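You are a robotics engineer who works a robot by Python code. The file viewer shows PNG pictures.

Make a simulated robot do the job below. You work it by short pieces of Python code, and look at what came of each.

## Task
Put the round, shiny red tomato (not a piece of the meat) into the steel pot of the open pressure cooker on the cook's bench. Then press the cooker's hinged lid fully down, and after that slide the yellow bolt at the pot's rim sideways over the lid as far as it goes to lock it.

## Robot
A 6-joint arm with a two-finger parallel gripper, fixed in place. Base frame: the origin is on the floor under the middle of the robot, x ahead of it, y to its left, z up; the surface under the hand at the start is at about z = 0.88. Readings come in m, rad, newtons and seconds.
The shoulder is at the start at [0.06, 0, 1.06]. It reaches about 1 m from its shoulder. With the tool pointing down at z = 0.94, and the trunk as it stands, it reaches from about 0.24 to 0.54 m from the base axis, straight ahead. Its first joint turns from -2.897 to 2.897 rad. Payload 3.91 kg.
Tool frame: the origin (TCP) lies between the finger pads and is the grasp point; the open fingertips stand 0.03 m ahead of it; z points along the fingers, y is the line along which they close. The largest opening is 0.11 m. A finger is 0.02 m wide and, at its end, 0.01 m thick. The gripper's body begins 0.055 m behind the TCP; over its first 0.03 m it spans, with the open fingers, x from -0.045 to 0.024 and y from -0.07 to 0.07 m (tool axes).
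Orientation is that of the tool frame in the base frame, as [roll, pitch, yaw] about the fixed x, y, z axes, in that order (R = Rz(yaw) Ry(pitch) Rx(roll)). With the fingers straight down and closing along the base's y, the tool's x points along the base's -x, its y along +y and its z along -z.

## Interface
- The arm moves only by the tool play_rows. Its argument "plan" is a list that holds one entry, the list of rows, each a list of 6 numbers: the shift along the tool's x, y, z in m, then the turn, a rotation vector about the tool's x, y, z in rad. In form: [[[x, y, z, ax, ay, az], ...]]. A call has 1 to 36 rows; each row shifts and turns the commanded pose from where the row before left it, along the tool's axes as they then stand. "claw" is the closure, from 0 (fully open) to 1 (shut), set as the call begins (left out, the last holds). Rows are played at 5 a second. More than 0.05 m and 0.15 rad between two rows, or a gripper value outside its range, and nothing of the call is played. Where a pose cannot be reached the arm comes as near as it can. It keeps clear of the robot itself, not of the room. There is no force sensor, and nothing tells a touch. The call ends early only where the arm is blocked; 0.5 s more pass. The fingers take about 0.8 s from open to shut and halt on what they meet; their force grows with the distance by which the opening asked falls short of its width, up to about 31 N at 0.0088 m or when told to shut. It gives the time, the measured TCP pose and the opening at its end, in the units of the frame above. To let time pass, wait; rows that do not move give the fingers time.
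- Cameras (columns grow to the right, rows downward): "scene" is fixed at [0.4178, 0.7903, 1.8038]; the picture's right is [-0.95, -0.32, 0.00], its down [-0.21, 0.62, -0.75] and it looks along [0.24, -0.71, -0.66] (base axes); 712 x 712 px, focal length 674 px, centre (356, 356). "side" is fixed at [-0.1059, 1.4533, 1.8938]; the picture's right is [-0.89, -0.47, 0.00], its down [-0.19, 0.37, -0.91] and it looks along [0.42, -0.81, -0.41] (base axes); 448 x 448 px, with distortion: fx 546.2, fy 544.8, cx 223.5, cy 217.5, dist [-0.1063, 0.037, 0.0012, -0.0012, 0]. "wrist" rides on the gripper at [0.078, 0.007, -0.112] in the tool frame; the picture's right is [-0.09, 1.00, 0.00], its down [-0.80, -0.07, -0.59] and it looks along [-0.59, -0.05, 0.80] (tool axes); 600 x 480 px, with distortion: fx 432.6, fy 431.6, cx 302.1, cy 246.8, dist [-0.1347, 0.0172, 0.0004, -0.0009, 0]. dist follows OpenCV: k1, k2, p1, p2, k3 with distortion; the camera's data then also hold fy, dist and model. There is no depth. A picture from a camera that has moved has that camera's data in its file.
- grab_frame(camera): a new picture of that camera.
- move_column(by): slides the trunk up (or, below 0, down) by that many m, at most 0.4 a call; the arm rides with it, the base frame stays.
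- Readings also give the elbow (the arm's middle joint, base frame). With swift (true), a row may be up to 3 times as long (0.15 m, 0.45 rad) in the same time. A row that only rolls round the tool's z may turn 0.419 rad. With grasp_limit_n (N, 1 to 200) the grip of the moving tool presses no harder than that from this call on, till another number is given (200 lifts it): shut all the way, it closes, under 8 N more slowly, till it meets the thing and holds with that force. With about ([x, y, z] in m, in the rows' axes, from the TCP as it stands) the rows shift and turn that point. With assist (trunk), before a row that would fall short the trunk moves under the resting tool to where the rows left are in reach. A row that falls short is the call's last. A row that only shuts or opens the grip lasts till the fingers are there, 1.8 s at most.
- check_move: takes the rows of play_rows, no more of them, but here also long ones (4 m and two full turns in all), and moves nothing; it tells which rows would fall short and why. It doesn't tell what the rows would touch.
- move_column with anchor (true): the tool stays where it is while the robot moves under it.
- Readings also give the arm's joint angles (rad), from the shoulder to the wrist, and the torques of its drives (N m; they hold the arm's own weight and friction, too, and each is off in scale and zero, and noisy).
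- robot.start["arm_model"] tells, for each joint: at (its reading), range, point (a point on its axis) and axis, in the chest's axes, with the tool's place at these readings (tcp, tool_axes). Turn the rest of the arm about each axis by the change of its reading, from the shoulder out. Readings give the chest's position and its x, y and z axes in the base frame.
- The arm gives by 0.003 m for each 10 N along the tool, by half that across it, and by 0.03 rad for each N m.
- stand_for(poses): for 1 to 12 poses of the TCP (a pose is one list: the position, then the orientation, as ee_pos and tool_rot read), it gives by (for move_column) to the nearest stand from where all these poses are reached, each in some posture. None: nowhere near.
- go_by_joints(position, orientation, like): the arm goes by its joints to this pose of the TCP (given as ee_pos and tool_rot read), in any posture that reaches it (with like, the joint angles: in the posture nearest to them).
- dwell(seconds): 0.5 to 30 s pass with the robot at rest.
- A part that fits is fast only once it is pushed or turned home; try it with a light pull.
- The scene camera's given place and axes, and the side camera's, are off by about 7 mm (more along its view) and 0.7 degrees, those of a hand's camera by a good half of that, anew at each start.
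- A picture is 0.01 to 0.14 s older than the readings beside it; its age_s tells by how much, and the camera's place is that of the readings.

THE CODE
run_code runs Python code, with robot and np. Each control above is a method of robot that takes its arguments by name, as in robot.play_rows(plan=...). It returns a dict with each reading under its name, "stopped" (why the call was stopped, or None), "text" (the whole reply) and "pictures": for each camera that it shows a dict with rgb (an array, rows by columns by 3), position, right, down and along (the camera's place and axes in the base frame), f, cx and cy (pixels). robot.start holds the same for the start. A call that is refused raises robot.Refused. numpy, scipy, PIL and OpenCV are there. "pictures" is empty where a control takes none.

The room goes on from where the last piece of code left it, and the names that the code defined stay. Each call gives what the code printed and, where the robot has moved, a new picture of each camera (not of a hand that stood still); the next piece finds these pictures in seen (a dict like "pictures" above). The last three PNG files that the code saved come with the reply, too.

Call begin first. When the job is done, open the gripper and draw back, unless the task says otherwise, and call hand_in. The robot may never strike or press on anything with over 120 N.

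Request:
begin()

```text
The code runs in /workdir/runs/start0.
t: 0.0
ee_pos: [0.2949, -0.1841, 1.249]
tool_rot: [-3.141, -0.001, 3.142]
finger_gap: 0.11
joint angles: [0.442, -0.049, 0.0, 1.573, 0.0, 1.618, -0.442]
joint torques: [0.17, -4.48, 0.72, -7.72, -0.93, -0.02, -0.13]
elbow: [-0.0038, 0.0324, 1.484]
trunk travel left (down, up): [-0.475, 0.065]
chest position: [0.0, -0.0009, 1.0607]
chest axes: [[1.0, 0.0, 0.0001], [0.0, 1.0, 0.0003], [-0.0001, -0.0003, 1.0]]
at 0 s; pictures: scene, wrist, side
```

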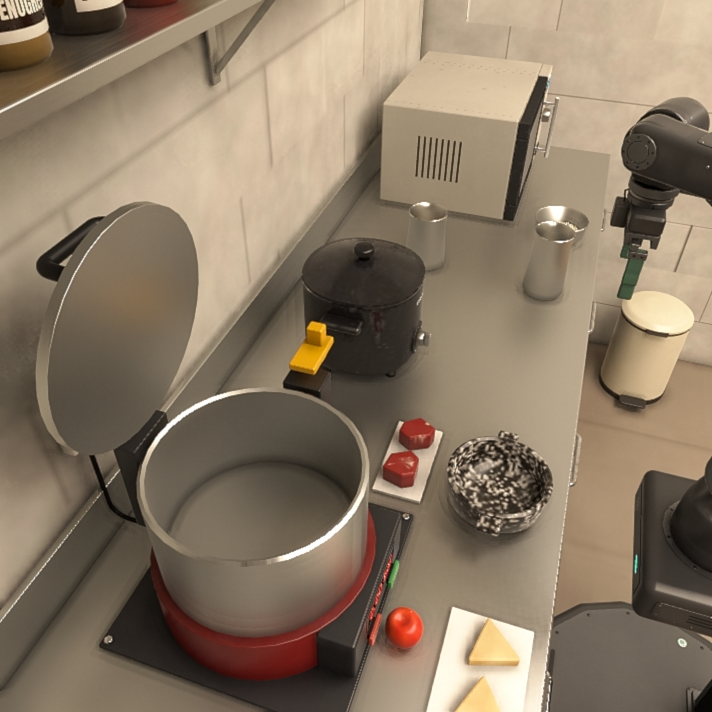

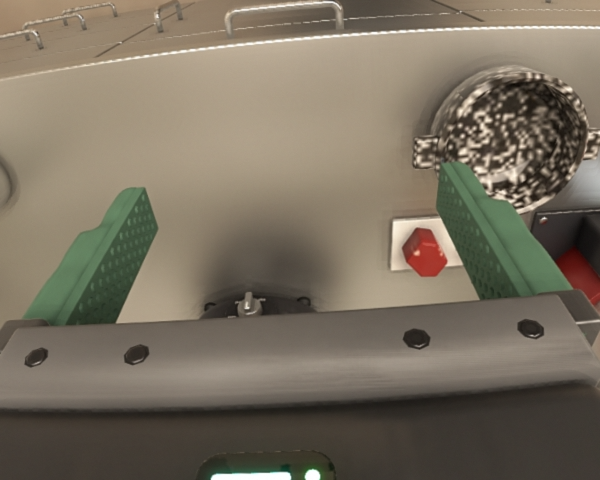

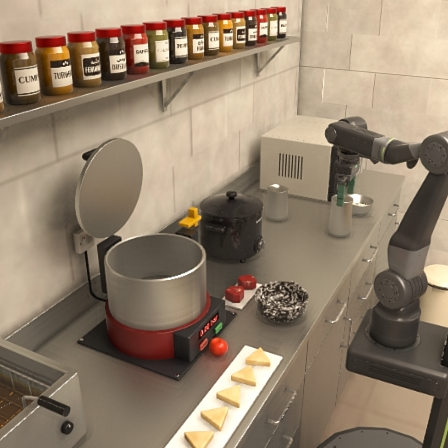

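```python
import json, os
from PIL import Image
s=robot.start
for k,v in s.items():
    if k!='pictures': print(k, v)
for c,p in s['pictures'].items():
    print(c,{k:v for k,v in p.items() if k!='rgb'})
print(os.listdir('.'))
Image.fromarray(s['pictures']['scene']['rgb']).crop((0,170,480,712)).resize((1200,1355),Image.LANCZOS).save('a.png')
Image.fromarray(s['pictures']['side']['rgb']).crop((50,120,300,400)).resize((1000,1120),Image.LANCZOS).save('b.png')
```

```text
stopped None
text t: 0.0
ee_pos: [0.2949, -0.1841, 1.249]
tool_rot: [-3.141, -0.001, 3.142]
finger_gap: 0.11
joint angles: [0.442, -0.049, 0.0, 1.573, 0.0, 1.618, -0.442]
joint torques: [0.17, -4.48, 0.72, -7.72, -0.93, -0.02, -0.13]
elbow: [-0.0038, 0.0324, 1.484]
trunk travel left (down, up): [-0.475, 0.065]
chest position: [0.0, -0.0009, 1.0607]
chest axes: [[1.0, 0.0, 0.0001], [0.0, 1.0, 0.0003], [-0.0001, -0.0003, 1.0]]
t 0.0
ee_pos [0.2949, -0.1841, 1.249]
tool_rot [-3.141, -0.001, 3.142]
finger_gap 0.11
joint angles [0.442, -0.049, 0.0, 1.573, 0.0, 1.618, -0.442]
joint torques [0.17, -4.48, 0.72, -7.72, -0.93, -0.02, -0.13]
elbow [-0.0038, 0.0324, 1.484]
trunk travel left (down, up) [-0.475, 0.065]
chest position [0.0, -0.0009, 1.0607]
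chest axes [[1.0, 0.0, 0.0001], [0.0, 1.0, 0.0003], [-0.0001, -0.0003, 1.0]]
arm_model {'at': [0.44087, -0.04817, 0.0, 1.57202, 0.0, 1.61775, -0.44087], 'range': [[-2.86234, 2.86234], [-1.46608, 2.05949], [0.0, 0.0], [0.03491, 2.6529], [-2.86234, 2.86234], [-2.00713, 2.00713], [-3.00197, 3.00197]], 'point': [[0.0601, 0.0002, -0.1799], [0.0601, 0.0003, 0.0001], [0.0545, 0.003, 0.129], [-0.0037, 0.0305, 0.4272], [0.1025, -0.0196, 0.3827], [0.2959, -0.1828, 0.3942], [0.2959, -0.1828, 0.3242]], 'axis': [[-0.0001, -0.0003, -1.0], [0.4268, 0.9044, -0.0003], [0.0, 0.0, 0.0], [0.4268, 0.9044, -0.0003], [0.9034, -0.4263, 0.0469], [0.4268, 0.9044, -0.0003], [-0.0002, -0.0003, -1.0]], 'slides': [False, False, False, False, False, False, False], 'tcp': [0.2958, -0.1829, 0.1892], 'tool_axes': [[-1.0, 0.0001, 0.0002], [0.0001, 1.0, -0.0003], [-0.0002, -0.0003, -1.0]]}
scene {'position': array([0.4178, 0.7903, 1.8038]), 'right': array([-0.9469, -0.3214,  0.    ]), 'down': array([-0.2109,  0.6212, -0.7547]), 'along': array([ 0.2426, -0.7147, -0.656 ]), 'f': 674.3, 'cx': 356.0, 'cy': 356.0, 'age_s': 0.121}
wrist {'position': array([ 0.2179, -0.1755,  1.3607]), 'right': array([0.0886, 0.996 , 0.0016]), 'down': array([ 0.8012, -0.0723,  0.5939]), 'along': array([ 0.5918, -0.0514, -0.8045]), 'f': 432.6, 'cx': 302.1, 'cy': 246.8, 'fy': 431.6, 'dist': array([-0.1347,  0.0172,  0.0004, -0.0009,  0.    ]), 'model': 'radial', 'age_s': 0.106}
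side {'position': array([-0.1059,  1.4533,  1.8938]), 'right': array([-0.8853, -0.465 ,  0.    ]), 'down': array([-0.1923,  0.3661, -0.9105]), 'along': array([ 0.4234, -0.8061, -0.4135]), 'f': 546.2, 'cx': 223.5, 'cy': 217.5, 'fy': 544.8, 'dist': array([-0.1063,  0.037 ,  0.0012, -0.0012,  0.    ]), 'model': 'radial', 'age_s': 0.115}
['now.json', '.link', '.new', '.mark', '.shown', 'printed.txt', 'pics']
at 0 s; pictures: a.png, b.png
```

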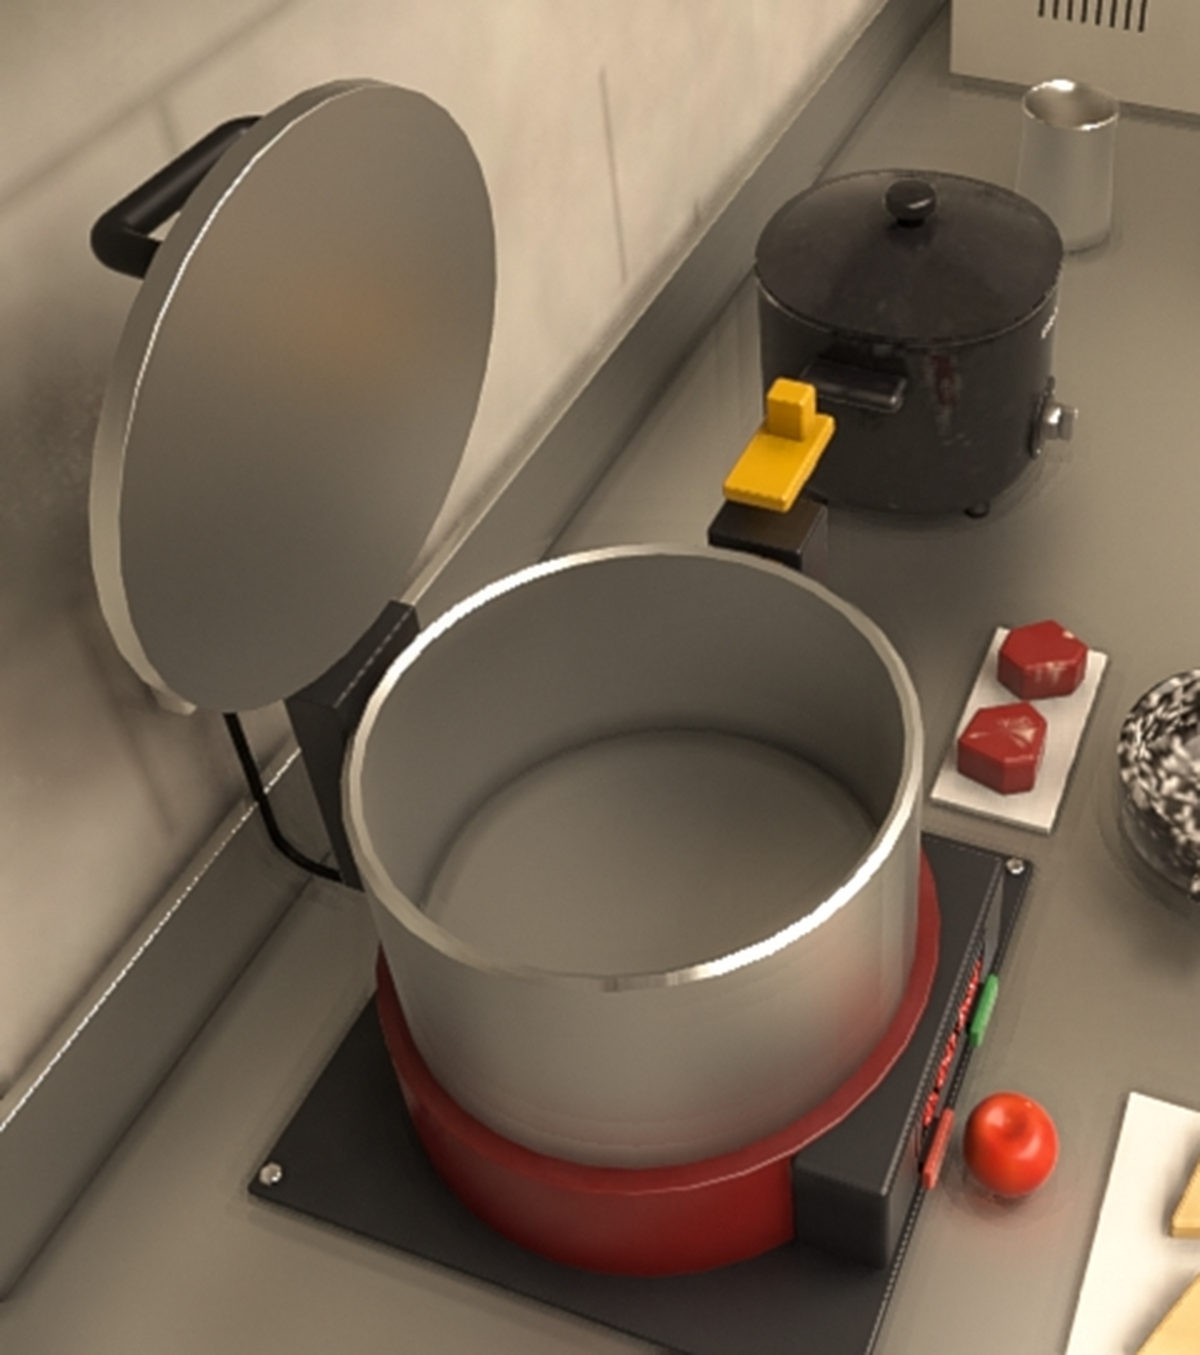

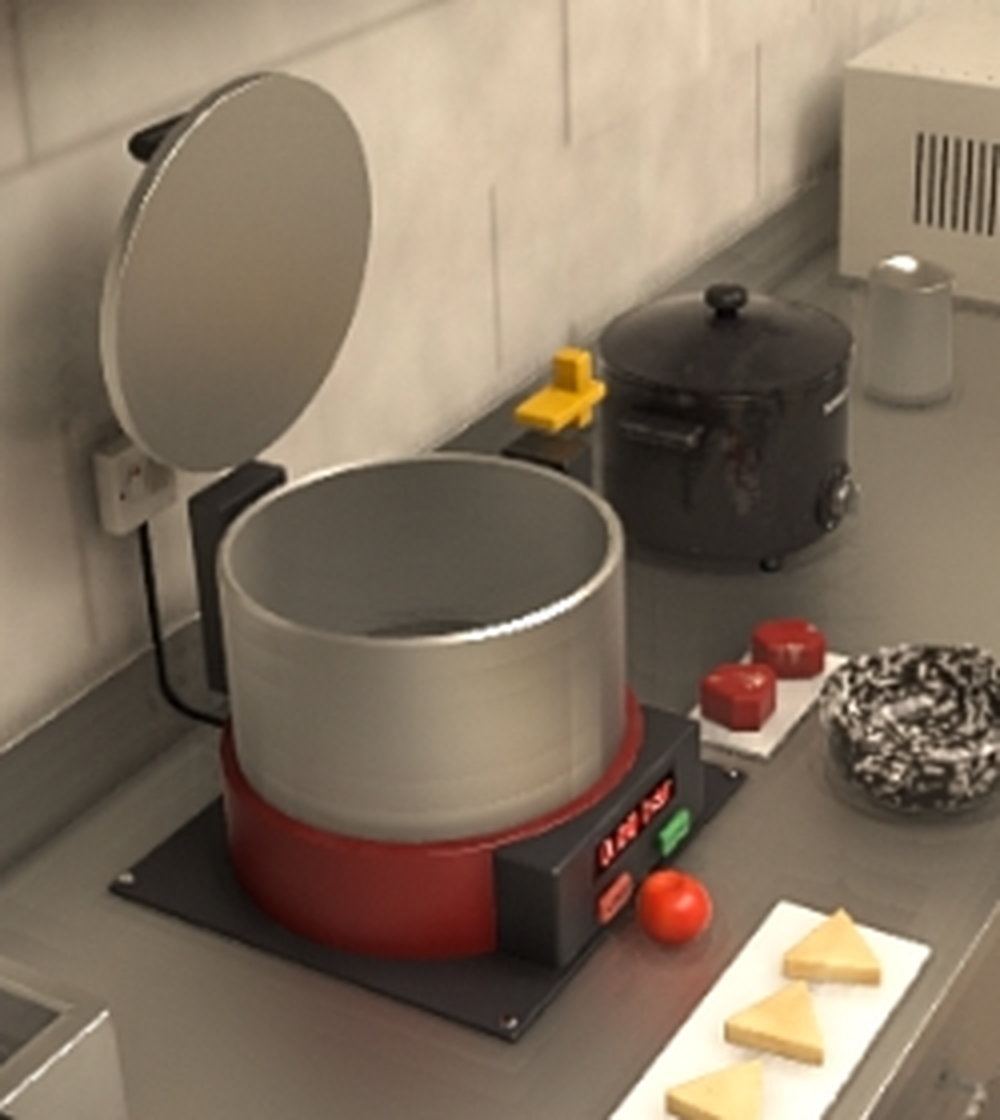

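```python
import cv2
from scipy.spatial.transform import Rotation as Rot
from scipy.optimize import least_squares
np.set_printoptions(precision=4,suppress=True)
def K(p): return np.array([[p['f'],0,p['cx']],[0,p.get('fy',p['f']),p['cy']],[0,0,1.]])
def Rc(p):
    M=np.array([p['right'],p['down'],p['along']]); u,_,vt=np.linalg.svd(M); return u@vt
def ray(p,uv):
    d=np.array(p.get('dist',np.zeros(5)),float)
    n=cv2.undistortPointsIter(np.array([[uv]],float),K(p),d,None,None,(3,100,1e-10))[0,0]
    v=Rc(p).T@np.array([n[0],n[1],1.]); return np.array(p['position']),v/np.linalg.norm(v)
def proj(p,X):
    X=np.atleast_2d(np.array(X,float)); Y=(X-p['position'])@Rc(p).T
    d=np.array(p.get('dist',np.zeros(5)),float)
    return cv2.projectPoints(Y,np.zeros(3),np.zeros(3),K(p),d)[0][:,0]
def onz(p,uv,z):
    o,v=ray(p,uv); return o+v*(z-o[2])/v[2]
def tri(*obs):
    A=np.zeros((3,3));b=np.zeros(3)
    rs=[ray(p,uv) for p,uv in obs]
    for o,v in rs:
        M=np.eye(3)-np.outer(v,v);A+=M;b+=M@o
    X=np.linalg.solve(A,b)
    return X,[round(float(np.linalg.norm(np.cross(X-o,v))),4) for o,v in rs]
P0=s['pictures']; sc=P0['scene']; sd=P0['side']; w0=P0['wrist']
A=lambda x,y:(x/2.5-0.3,170+y/2.5-0.3)
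B=lambda x,y:(50+x/4-0.375,120+y/4-0.375)
print('tomato',tri((sc,A(1011,1145)),(sd,B(674,907))))
print('bolt knob top',tri((sc,A(793,386)),(sd,B(573,353))))
print('bolt tip L',tri((sc,A(725,488)),(sd,B(517,410))))
print('bolt tip R',tri((sc,A(787,499)),(sd,B(553,420))))
print('screw1',tri((sc,A(271,1174)),(sd,B(125,879))))
print('screw2',tri((sc,A(1016,865)),(sd,B(734,774))))
print('slow knob',tri((sc,A(911,196)),(sd,B(726,295))))
print('handle end',tri((sc,A(108,238)),(sd,B(140,145))))
print('green',tri((sc,A(985,1010)),(sd,B(675,832))))
print('red',tri((sc,A(938,1148)),(sd,B(616,898))))
print('panel top corner',tri((sc,A(884,1192)),(sd,B(556,870))))
print('panel top corner2',tri((sc,A(1003,855)),(sd,B(698,724))))
print('meat',tri((sc,A(1042,648)),(sd,B(789,634)),(w0,(425,250))))
print('plate corner',tri((sc,A(1130,1094)),(sd,B(782,902))))
print('hinge corner',tri((sc,A(414,605)),(sd,B(284,467))))
print('hinge corner',tri((sc,A(335,707)),(sd,B(222,509))))
```

```text
tomato (array([0.5012, 0.3333, 0.9052]), [0.0013, 0.0013])
bolt knob top (array([0.7129, 0.0982, 1.2103]), [0.0019, 0.0019])
bolt tip L (array([0.7287, 0.1606, 1.1822]), [0.0003, 0.0003])
bolt tip R (array([0.6945, 0.1596, 1.1816]), [0.0025, 0.0025])
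screw1 (array([0.8933, 0.4738, 0.8841]), [0.0011, 0.0011])
screw2 (array([0.5509, 0.1394, 0.8871]), [0.0017, 0.0017])
slow knob (array([ 0.7498, -0.2362,  1.1326]), [0.0006, 0.0006])
handle end (array([0.912 , 0.3439, 1.4222]), [0.0041, 0.0041])
green (array([0.5372, 0.2638, 0.9149]), [0.001, 0.001])
red (array([0.5382, 0.352 , 0.9129]), [0.001, 0.001])
panel top corner (array([0.5489, 0.4136, 0.9751]), [0.0004, 0.0004])
panel top corner2 (array([0.5504, 0.1963, 0.9696]), [0.0017, 0.0017])
meat (array([ 0.5822, -0.0398,  0.9052]), [0.0046, 0.0097, 0.0074])
plate corner (array([0.4452, 0.2711, 0.8866]), [0.0022, 0.0022])
hinge corner (array([0.8704, 0.2693, 1.1478]), [0.0029, 0.0029])
hinge corner (array([0.8726, 0.3429, 1.1444]), [0.0024, 0.0024])
at 0 s; pictures: none, as the robot has not moved
```

```python
from PIL import ImageDraw
rimA=[(346,780),(365,705),(420,628),(520,570),(650,544),(780,560),(880,630),(922,740),(895,850),(820,930),(720,975),(610,988),(500,972),(410,920),(360,850)]
rimB=[(218,565),(240,515),(300,475),(420,451),(540,465),(600,500),(625,550),(600,595),(530,630),(430,646),(320,636),(245,605)]
def fitrim():
    def res(q):
        r=[]
        for p,pts,F in((sc,rimA,A),(sd,rimB,B)):
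            for uv in pts:
                X=onz(p,F(*uv),q[2]); r.append(np.hypot(X[0]-q[0],X[1]-q[1])-q[3])
        return r
    o=least_squares(res,[0.71,0.3,1.14,0.14]); return o.x,np.std(o.fun)
print(fitrim())
lidA=[(375,85),(440,112),(482,175),(496,270),(485,380),(450,495),(400,595),(330,665),(260,707),(210,710),(160,675),(128,600),(120,510),(135,400),(175,280),(230,185),(300,112)]
lidB=[(280,73),(335,100),(365,160),(372,220),(355,310),(315,395),(260,450),(200,470),(150,445),(120,385),(115,310),(135,220),(180,135),(230,88)]
def lidres(q):
    c=q[:3];n=np.array([-np.cos(q[3])*np.cos(q[4]),-np.cos(q[3])*np.sin(q[4]),np.sin(q[3])]);r=[]
    for p,pts,F in((sc,lidA,A),(sd,lidB,B)):
        for uv in pts:
            o,v=ray(p,F(*uv));X=o+v*((c-o)@n)/(v@n);r.append(np.linalg.norm(X-c)-q[5])
    return r
o=least_squares(lidres,[0.88,0.3,1.32,0.1,0,0.15]);print(o.x,np.std(o.fun))
am=s['arm_model']
def fk(q,chest):
    pts=np.array(am['point']);ax=np.array(am['axis']);Rm=np.eye(3);t=np.zeros(3);out=[]
    for i in range(7):
        out.append(Rm@pts[i]+t+chest)
        if np.linalg.norm(ax[i])<.5: continue
        Ri=Rot.from_rotvec(ax[i]/np.linalg.norm(ax[i])*(q[i]-am['at'][i])).as_matrix()
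        t=t+Rm@(pts[i]-Ri@pts[i]);Rm=Rm@Ri
    return Rm@np.array(am['tcp'])+t+chest, Rm@np.array(am['tool_axes']).T, np.array(out)
print(fk(s['joint angles'],np.array(s['chest position'])))
print(robot.stand_for(poses=[[0.5,0.333,0.905,np.pi,0,np.pi]]))
print(robot.stand_for(poses=[[0.71,0.305,1.0,np.pi,0,np.pi]]))
print(robot.stand_for(poses=[[0.71,0.305,1.2,np.pi,0,np.pi]]))
```

```text
(array([0.7181, 0.3061, 1.1386, 0.1463]), np.float64(0.0034072073513952))
[ 0.8401  0.3204  1.3316 -0.0778 -0.0106  0.1421] 0.005111775066829267
(array([ 0.2952, -0.1839,  1.2498]), array([[-1.    ,  0.0001, -0.0006],
       [ 0.0001,  1.    , -0.0001],
       [ 0.0006, -0.0001, -1.    ]]), array([[ 0.0601, -0.0007,  0.8808],
       [ 0.0601, -0.0006,  1.0608],
       [ 0.0544,  0.0022,  1.1897],
       [-0.004 ,  0.0298,  1.4878],
       [ 0.1022, -0.0204,  1.4433],
       [ 0.2954, -0.1838,  1.4548],
       [ 0.2953, -0.1838,  1.3848]]))
{'stopped': None, 'text': 'by: 0.0', 'by': 0.0, 'pictures': {}}
{'stopped': None, 'text': 'by: 0.0', 'by': 0.0, 'pictures': {}}
{'stopped': None, 'text': 'by: None', 'by': None, 'pictures': {}}
at 0 s; pictures: scene, wrist, side
```

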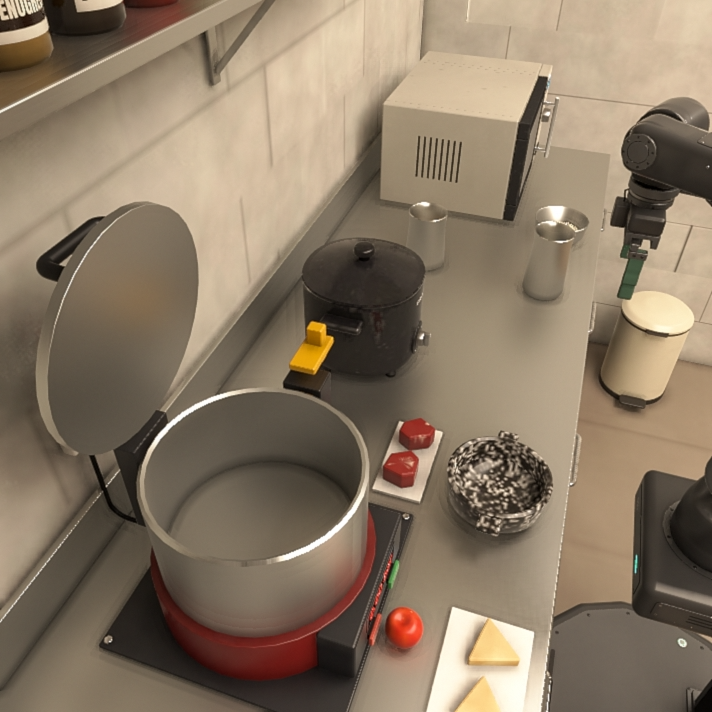

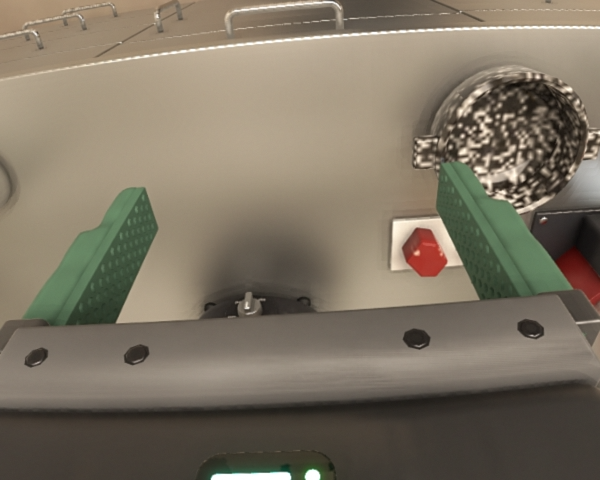

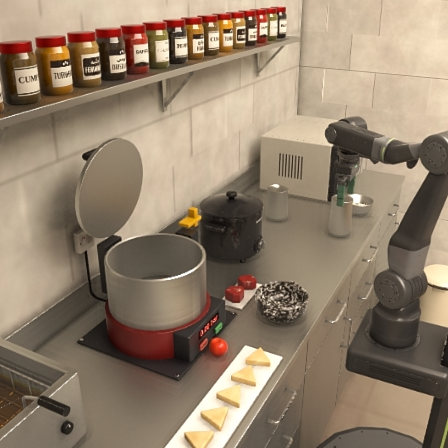

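```python
def yline(obs):
    def res(q):
        r=[]
        for p,uv in obs:
            o,v=ray(p,uv);n=np.array([v[2],-v[0]]);n/=np.linalg.norm(n);r.append(n@(q-o[[0,2]]))
        return r
    o=least_squares(res,[0.9,1.5]);return o.x,o.fun
print('shelf front lower',yline([(sc,(0,138)),(sc,(130,68)),(sc,(255,2)),(sd,(0,129)),(sd,(150,83)),(sd,(298,42))]))
print('bracket bottom',tri((sc,(215,82)),(sd,(165,110))))
print('bench edge',yline([(sc,(546,700)),(sc,(590,320)),(sd,(262,430)),(sd,(385,215))]))
# refit lid from several starts
for t0 in(-0.3,0,0.3,0.5):
  for x0 in (0.85,0.92):
    o=least_squares(lambda q:lidres([q[0],q[1],q[2],q[3],0,q[4]]),[x0,0.3,1.32,t0,0.15]);print(o.x,np.std(o.fun))
RNG=np.array(am['range'])
def ik(pos,Rm,q0,chest):
    idx=[0,1,3,4,5,6]
    def res(x):
        q=np.zeros(7);q[idx]=x;p,Rq,_=fk(q,chest)
        return np.r_[p-pos,0.3*Rot.from_matrix(Rq@Rm.T).as_rotvec()]
    o=least_squares(res,np.clip(np.array(q0)[idx],RNG[idx,0]+1e-3,RNG[idx,1]-1e-3),bounds=(RNG[idx,0],RNG[idx,1]))
    q=np.zeros(7);q[idx]=o.x;return q,np.linalg.norm(o.fun)
st={k:v for k,v in s.items()}
def upd(r):
    global st
    if 'ee_pos' in r: st=r
    return r
def pose(): return np.array(st['ee_pos']),Rot.from_euler('xyz',st['tool_rot']).as_matrix()
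R0=np.diag([-1.,1,-1])
def ori(tilt=0,az=0,roll=0):
    # tilt forward from straight down (deg), azimuth about z, roll about tool z
    return Rot.from_euler('z',az,degrees=True).as_matrix()@Rot.from_euler('y',-tilt,degrees=True).as_matrix()@R0@Rot.from_euler('z',roll,degrees=True).as_matrix()
def eul(Rm): return Rot.from_matrix(Rm).as_euler('xyz').tolist()
def mkrows(wps,step=0.03,ang=0.1,start=None):
    p,Rm=start or pose();rows=[]
    for p1,R1 in wps:
        p1=np.array(p1,float);rv=Rot.from_matrix(Rm.T@R1).as_rotvec()
        n=max(1,int(np.ceil(np.linalg.norm(p1-p)/step)),int(np.ceil(np.linalg.norm(rv)/ang)))
        d=(p1-p)/n;dR=Rot.from_rotvec(rv/n).as_matrix()
        for i in range(n):
            rows.append([float(a) for a in np.r_[Rm.T@d,rv/n]]);Rm=Rm@dR
        p=p1
    return rows
def show():
    p,Rm=pose();print('t',st['t'],'pos',p,'z',Rm[:,2],'y',Rm[:,1],'gap',st['finger_gap'],'stopped',st['stopped'],'\n q',st['joint angles'],'\n tq',st['joint torques'],'chest',st['chest position'])
def go(wps,step=0.03,ang=0.1,quiet=False,**kw):
    rows=mkrows(wps,step,ang)
    for i in range(0,len(rows),36):
        r=upd(robot.play_rows(plan=[rows[i:i+36]],**kw))
        if r['stopped']: print('STOP',r['text']);break
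    if not quiet: show()
    return r
def chk(wps,start=None):
    return robot.check_move(plan=[mkrows(wps,10,10,start)])['text']
ch=np.array(s['chest position']);q0=s['joint angles']
for name,p,Rm in [('look',[0.45,0.3,1.3],ori(30)),('tom',[0.5,0.333,0.915],ori(20)),('above',[0.7,0.3,1.2],ori(15,20)),('in',[0.72,0.3,1.0],ori(5,20)),('lidtop',[0.87,0.3,1.46],ori(70,10)),('lidtop',[0.87,0.3,1.46],ori(90,10))]:
    for dz in (0,0.06): print(name,dz,ik(np.array(p),Rm,q0,ch+[0,0,dz]))
```

```text
shelf front lower (array([0.8028, 1.6053]), array([ 0.0025,  0.0008, -0.0031, -0.0007,  0.0016, -0.0011]))
bracket bottom (array([ 0.9425, -0.1069,  1.4555]), [0.0, 0.0])
bench edge (array([0.2968, 0.8305]), array([-0.0022,  0.0028, -0.0122,  0.0117]))
[ 0.84    0.3201  1.3316 -0.0779  0.143 ] 0.005187058434523423
[ 0.84    0.3201  1.3316 -0.0779  0.143 ] 0.005187058434500811
[ 0.84    0.3201  1.3316 -0.0779  0.143 ] 0.005187058434501699
[ 0.84    0.3201  1.3316 -0.0779  0.143 ] 0.005187058434500058
[ 0.84    0.3201  1.3316 -0.0779  0.143 ] 0.005187058434500628
[ 0.84    0.3201  1.3316 -0.0779  0.143 ] 0.005187058434499241
[ 0.84    0.3201  1.3316 -0.0779  0.143 ] 0.005187058434499455
[ 0.84    0.3201  1.3316 -0.0779  0.143 ] 0.0051870584345016105
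look 0 (array([-0.9501,  0.2341,  0.    ,  1.3101, -0.4357,  1.2994,  1.0047]), np.float64(2.2433879568258175e-13))
look 0.06 (array([-0.9483,  0.251 ,  0.    ,  1.4626, -0.4619,  1.1459,  1.0811]), np.float64(5.98352163650529e-14))
tom 0 (array([-0.8466,  0.8074,  0.    ,  1.6351, -0.536 ,  0.5251,  1.2903]), np.float64(3.751963431953439e-12))
tom 0.06 (array([-0.8333,  0.9273,  0.    ,  1.6643, -0.7093,  0.3989,  1.4714]), np.float64(9.483119121653531e-11))
above 0 (array([-0.546 ,  0.8441,  0.    ,  0.5581, -0.0506,  1.4822,  0.1948]), np.float64(3.7062488597504126e-11))
above 0.06 (array([-0.546 ,  0.8514,  0.    ,  0.7108, -0.052 ,  1.3224,  0.2031]), np.float64(2.8376248017164585e-08))
in 0 (array([-0.5216,  1.0808,  0.    ,  0.6416, -0.0151,  1.3329,  0.1754]), np.float64(1.00558966727244e-10))
in 0.06 (array([-0.5216,  1.1396,  0.    ,  0.6961, -0.0157,  1.2197,  0.1772]), np.float64(6.181235275538841e-12))
lidtop 0 (array([-0.4977,  0.982 ,  0.    ,  0.0349, -0.3806,  0.9111,  0.3412]), np.float64(0.027191909563297863))
lidtop 0.06 (array([-0.4958,  1.0241,  0.    ,  0.0689, -0.3939,  0.8832,  0.3714]), np.float64(9.261665530954032e-10))
lidtop 0 (array([-0.4788,  0.9382,  0.    ,  0.3288, -0.8098,  0.4263,  0.7631]), np.float64(3.5731873086909503e-10))
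lidtop 0.06 (array([-0.429 ,  0.8948,  0.    ,  0.6274, -1.3868,  0.2589,  1.3808]), np.float64(1.588212373120573e-10))
at 0 s; pictures: none, as the robot has not moved
```

```python
upd(robot.move_column(by=0.05));show()
V={}
def snap(name,cams=('wrist',)):
    out={}
    for c in cams:
        r=robot.grab_frame(camera=c);out[c]=r['pictures'][c]
    V[name]=out;return out
def save(p,fn,box=None,k=2):
    im=Image.fromarray(p['rgb'])
    if box: im=im.crop(box)
    im.resize((int(im.width*k),int(im.height*k)),Image.LANCZOS).save(fn)
go([([0.42,0.05,1.33],ori(20,30))],step=0.04)
snap('v1');save(V['v1']['wrist'],'a.png')
go([([0.47,0.1,1.36],ori(60,25))],step=0.04)
snap('v2');save(V['v2']['wrist'],'b.png')
```

```text
t 1.2 pos [ 0.2967 -0.1845  1.2976] z [-0.001  -0.0006 -1.    ] y [-0.0004  1.     -0.0006] gap 0.11 stopped None 
 q [0.442, -0.049, 0.0, 1.573, 0.0, 1.618, -0.442] 
 tq [0.01, -5.08, 0.78, -8.01, -0.91, 0.07, -0.09] chest [0.0011, 0.0001, 1.1091]
t 3.1 pos [0.419  0.0512 1.3318] z [ 0.2971  0.1654 -0.9404] y [-0.4946  0.8691 -0.0034] gap 0.11 stopped None 
 q [-0.278, -0.052, 0.0, 1.503, 0.082, 1.354, -0.244] 
 tq [0.27, -4.42, 0.8, -8.33, -0.73, -0.45, -0.12] chest [0.0011, 0.0005, 1.1091]
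t 5.0 pos [0.469  0.1009 1.3613] z [ 0.7824  0.3711 -0.5002] y [-0.4287  0.9034 -0.0003] gap 0.11 stopped None 
 q [-0.358, -0.159, 0.0, 1.738, 0.15, 0.52, -0.173] 
 tq [0.23, -2.96, 0.85, -8.6, -0.86, -1.03, -0.08] chest [0.001, 0.0005, 1.1091]
at 5 s; pictures: scene, wrist, side, a.png, b.png
```

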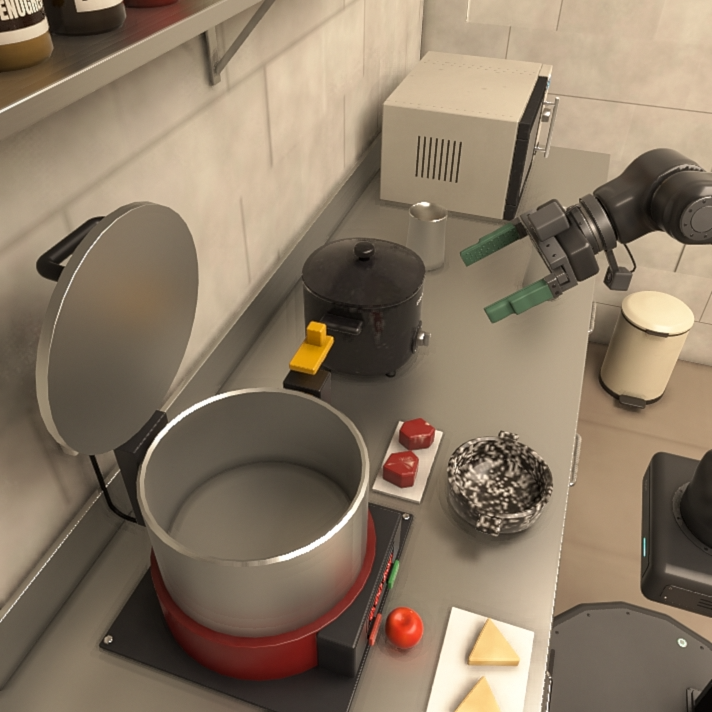

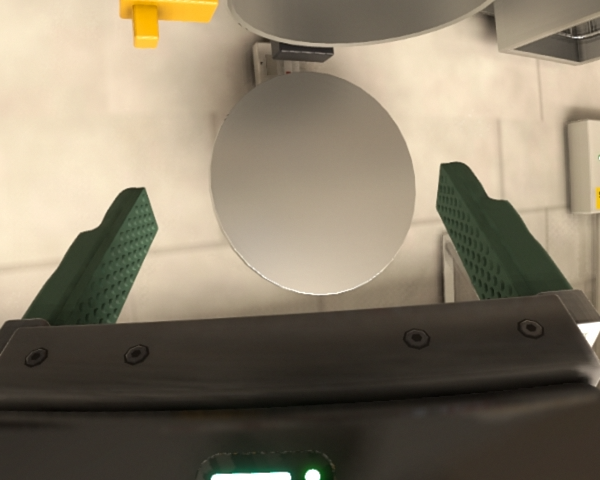

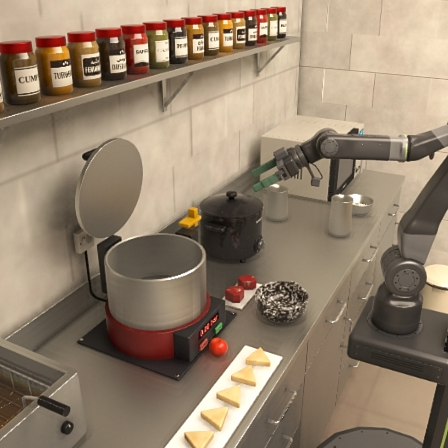

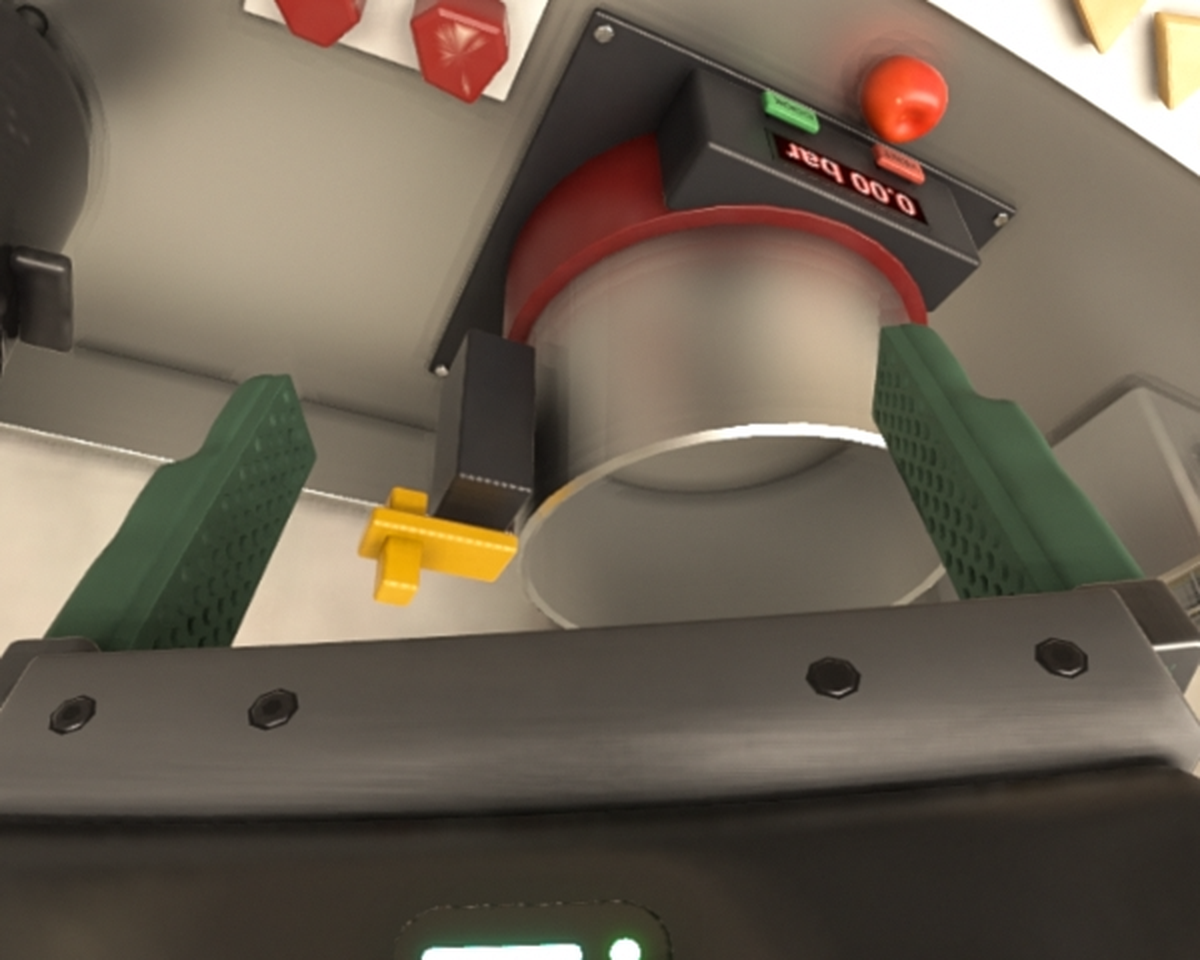

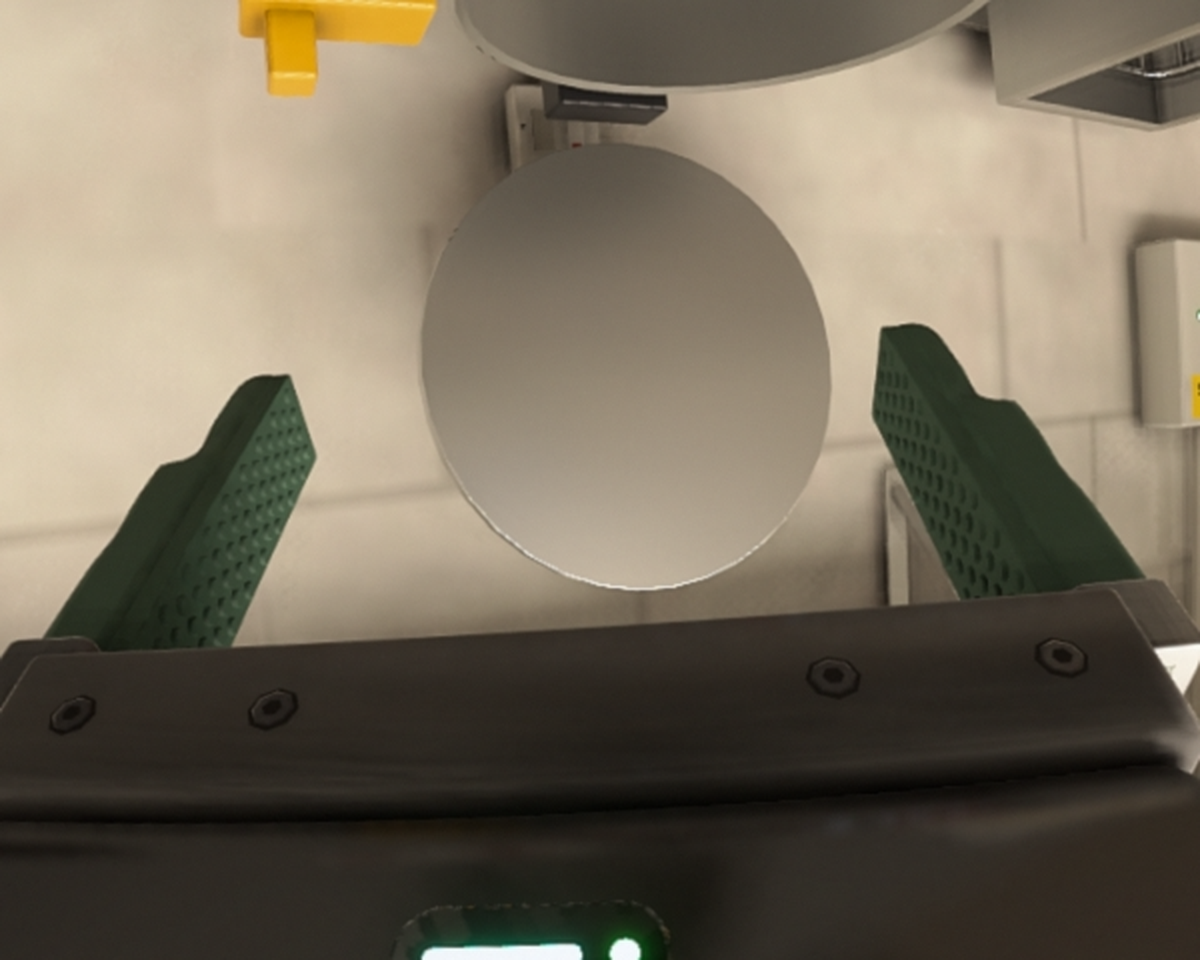

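```python
go([([0.66,0.02,1.40],ori(55,45))],step=0.04)
snap('v3',('wrist','scene','side'));save(V['v3']['wrist'],'a.png')
go([([0.55,0.15,1.33],ori(25,5))],step=0.04)
snap('v4',('wrist','scene','side'));save(V['v4']['wrist'],'b.png')
go([([0.44,0.33,1.33],ori(40,0))],step=0.04)
snap('v5',('wrist','scene','side'));save(V['v5']['wrist'],'c.png')
```

```text
t 6.8 pos [0.6622 0.0168 1.3985] z [ 0.5781  0.5796 -0.5743] y [-0.7073  0.7069  0.0015] gap 0.11 stopped None 
 q [0.112, 0.391, 0.0, 0.946, 0.759, 1.196, -0.955] 
 tq [-0.39, -15.46, 0.64, -8.71, -0.04, -0.61, -0.04] chest [0.0007, -0.0001, 1.1101]
t 9.2 pos [0.5498 0.153  1.3291] z [ 0.4255  0.0336 -0.9043] y [-0.0818  0.9966 -0.0014] gap 0.11 stopped None 
 q [-0.499, 0.258, 0.0, 1.271, -0.187, 1.211, 0.447] 
 tq [0.32, -12.31, 0.67, -8.52, -0.99, -0.5, -0.1] chest [0.0013, -0.0001, 1.109]
t 11.8 pos [0.4407 0.3294 1.3304] z [ 0.6442  0.0016 -0.7648] y [-0.0001  1.      0.002 ] gap 0.11 stopped None 
 q [-1.049, 0.234, 0.0, 1.452, -0.656, 1.147, 1.229] 
 tq [0.3, -12.26, 0.77, -7.74, -1.2, -0.31, -0.12] chest [0.0005, 0.0016, 1.1099]
at 12 s; pictures: scene, wrist, side, a.png, b.png, c.png
```

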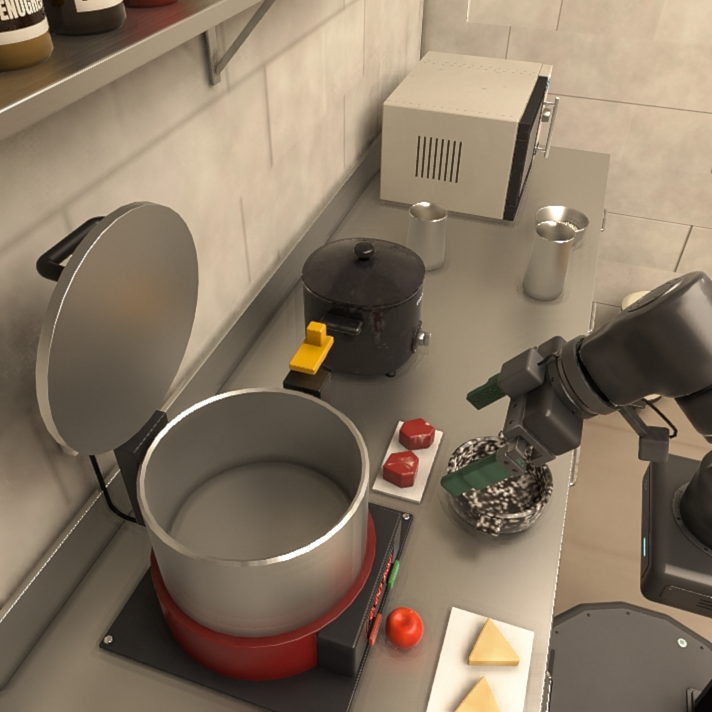

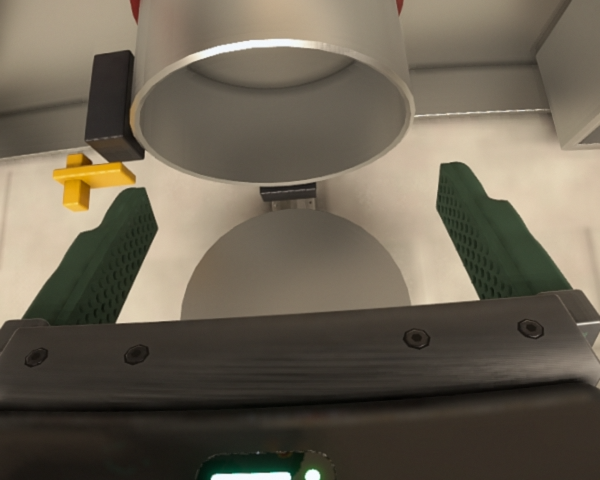

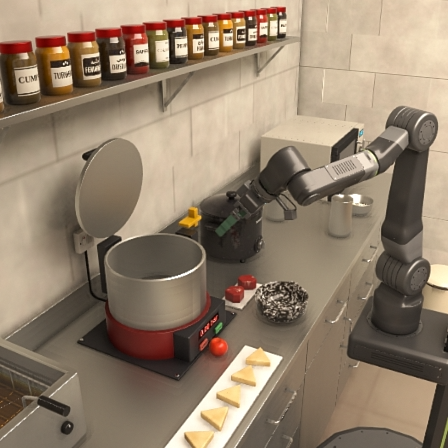

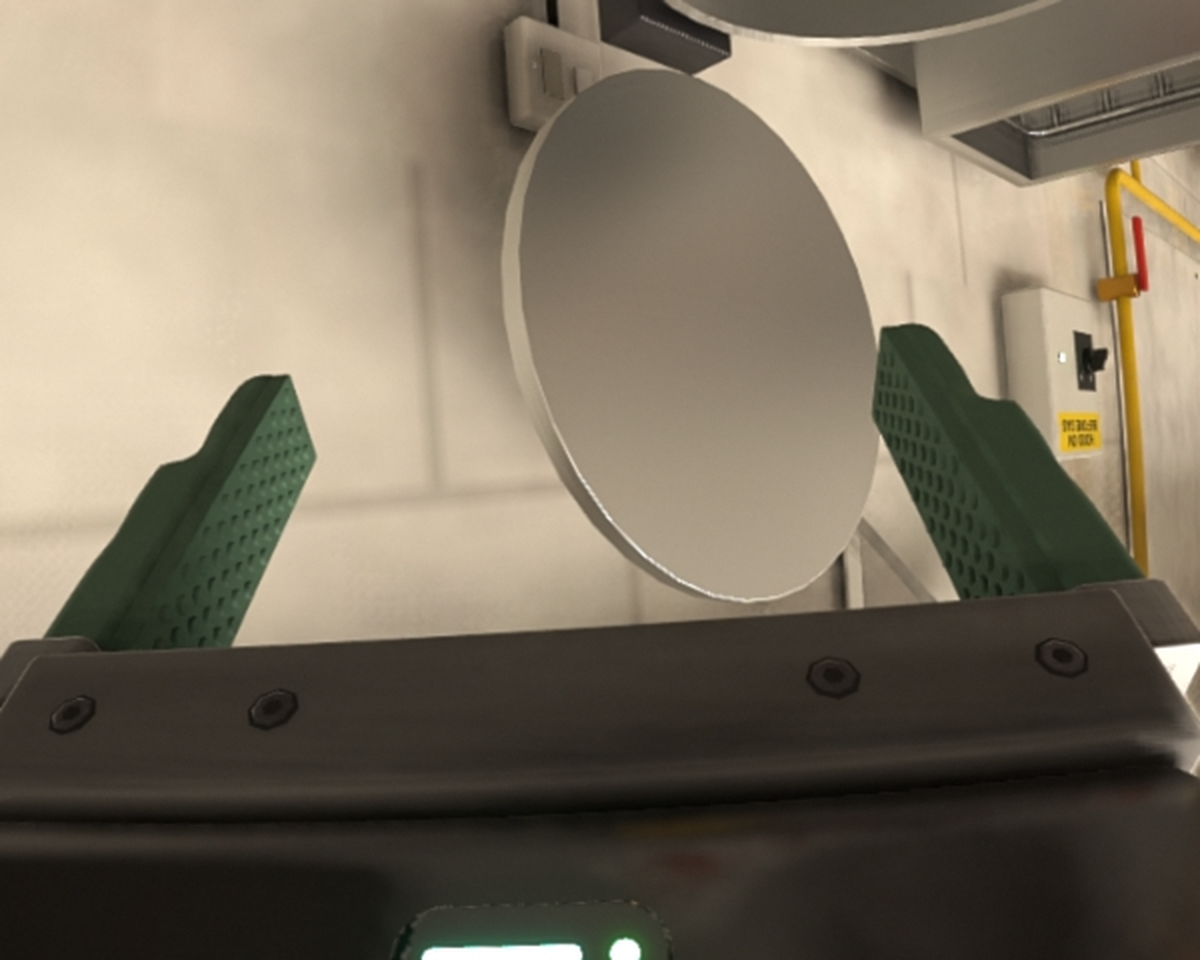

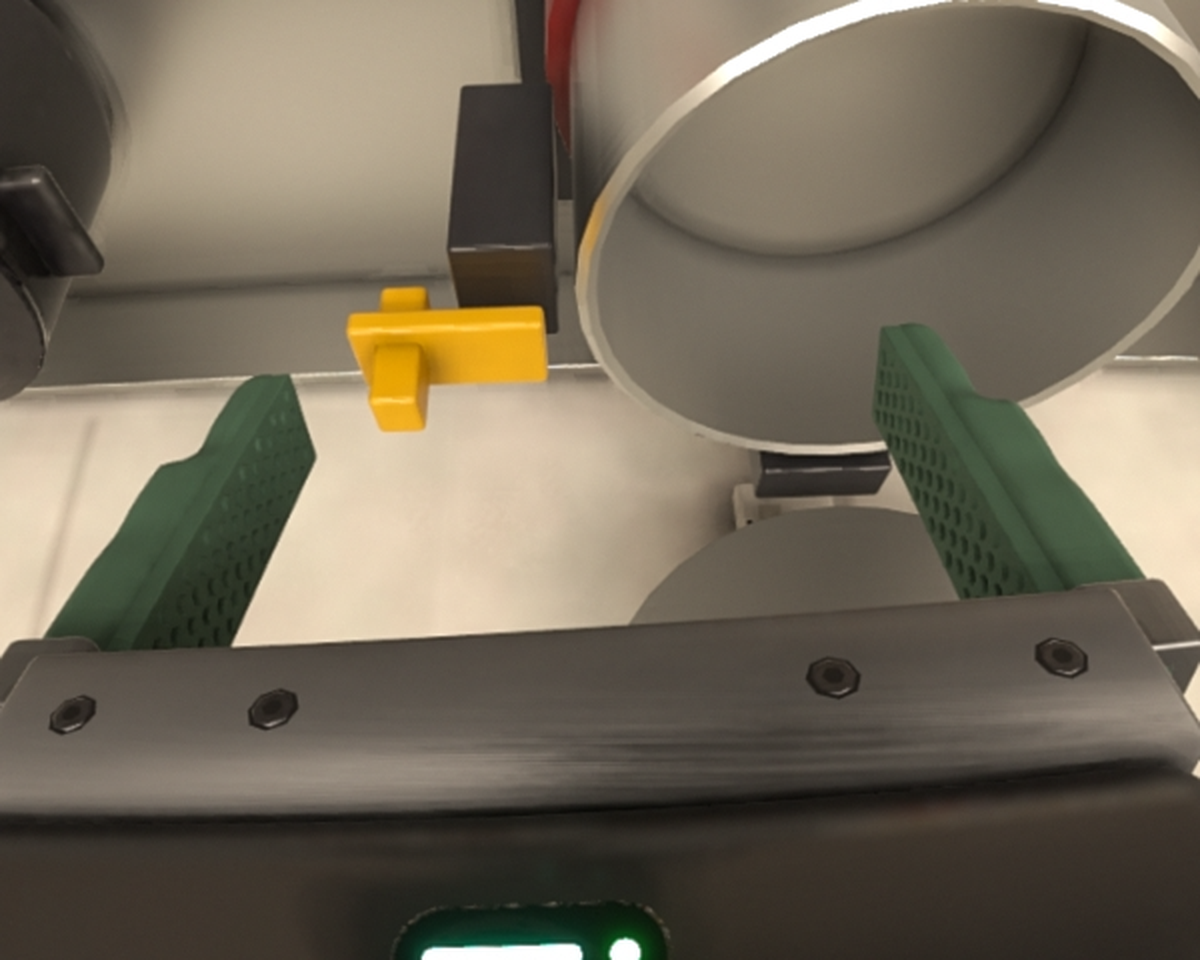

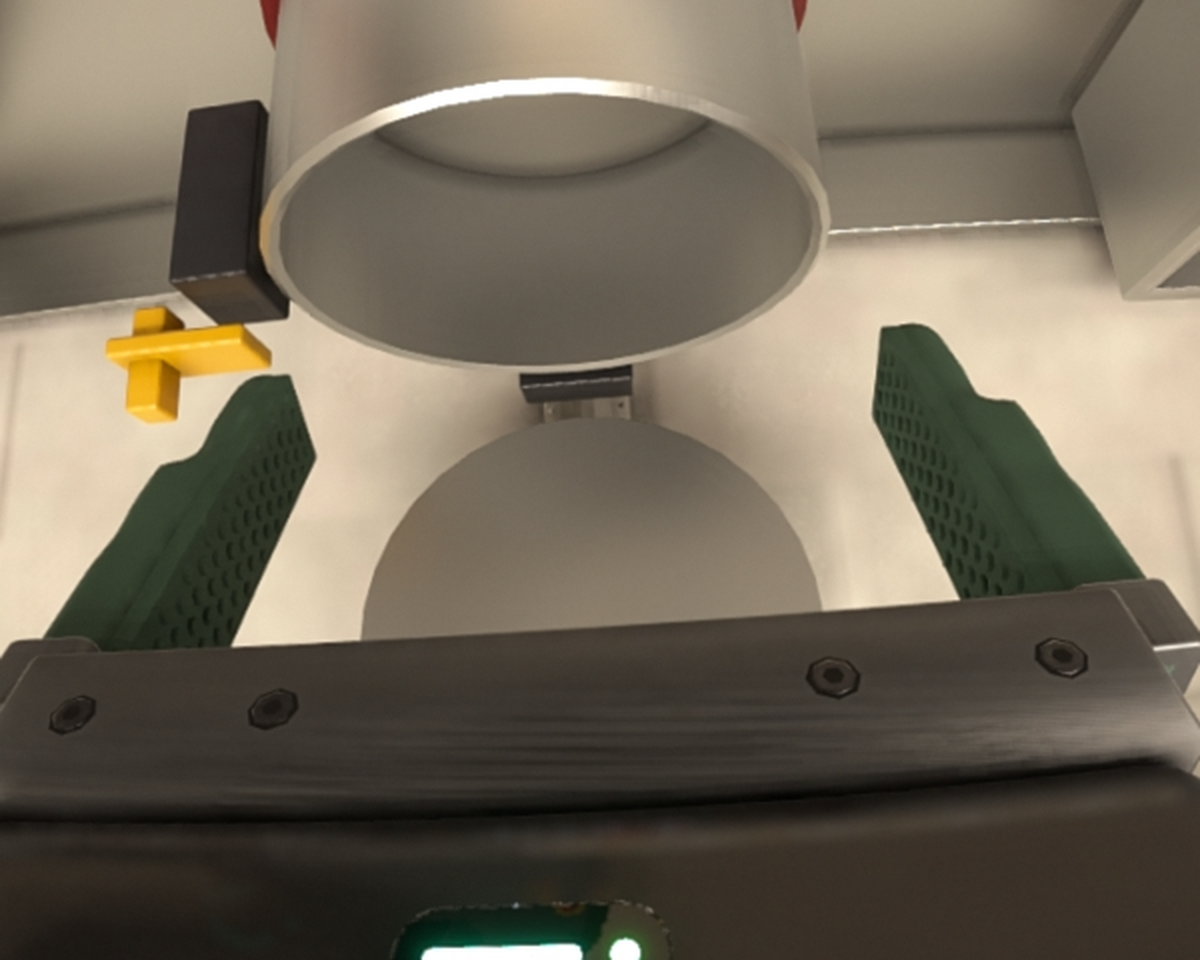

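```python
go([([0.42,0.33,1.22],ori(5,0))],step=0.04)
snap('v6',('wrist','scene','side'));save(V['v6']['wrist'],'a.png')
go([([0.45,0.333,1.05],ori(15,0))],step=0.03)
snap('v7',('wrist','scene','side'));save(V['v7']['wrist'],'b.png')
```

```text
t 13.8 pos [0.4184 0.332  1.2203] z [ 0.0779  0.0008 -0.997 ] y [-0.0026  1.      0.0006] gap 0.11 stopped None 
 q [-0.906, 0.4, 0.0, 1.321, -0.063, 1.372, 0.916] 
 tq [-0.22, -15.81, 0.71, -7.74, -0.99, -0.05, -0.08] chest [0.0008, 0.0018, 1.1099]
t 16.1 pos [0.449  0.3338 1.0521] z [ 0.2619  0.0027 -0.9651] y [-0.0013  1.      0.0025] gap 0.11 stopped None 
 q [-0.911, 0.597, 0.0, 1.627, -0.298, 0.773, 1.11] 
 tq [-0.02, -18.38, 0.83, -5.45, -0.79, -0.08, -0.05] chest [0.001, 0.002, 1.1099]
at 16 s; pictures: scene, wrist, side, a.png, b.png
```

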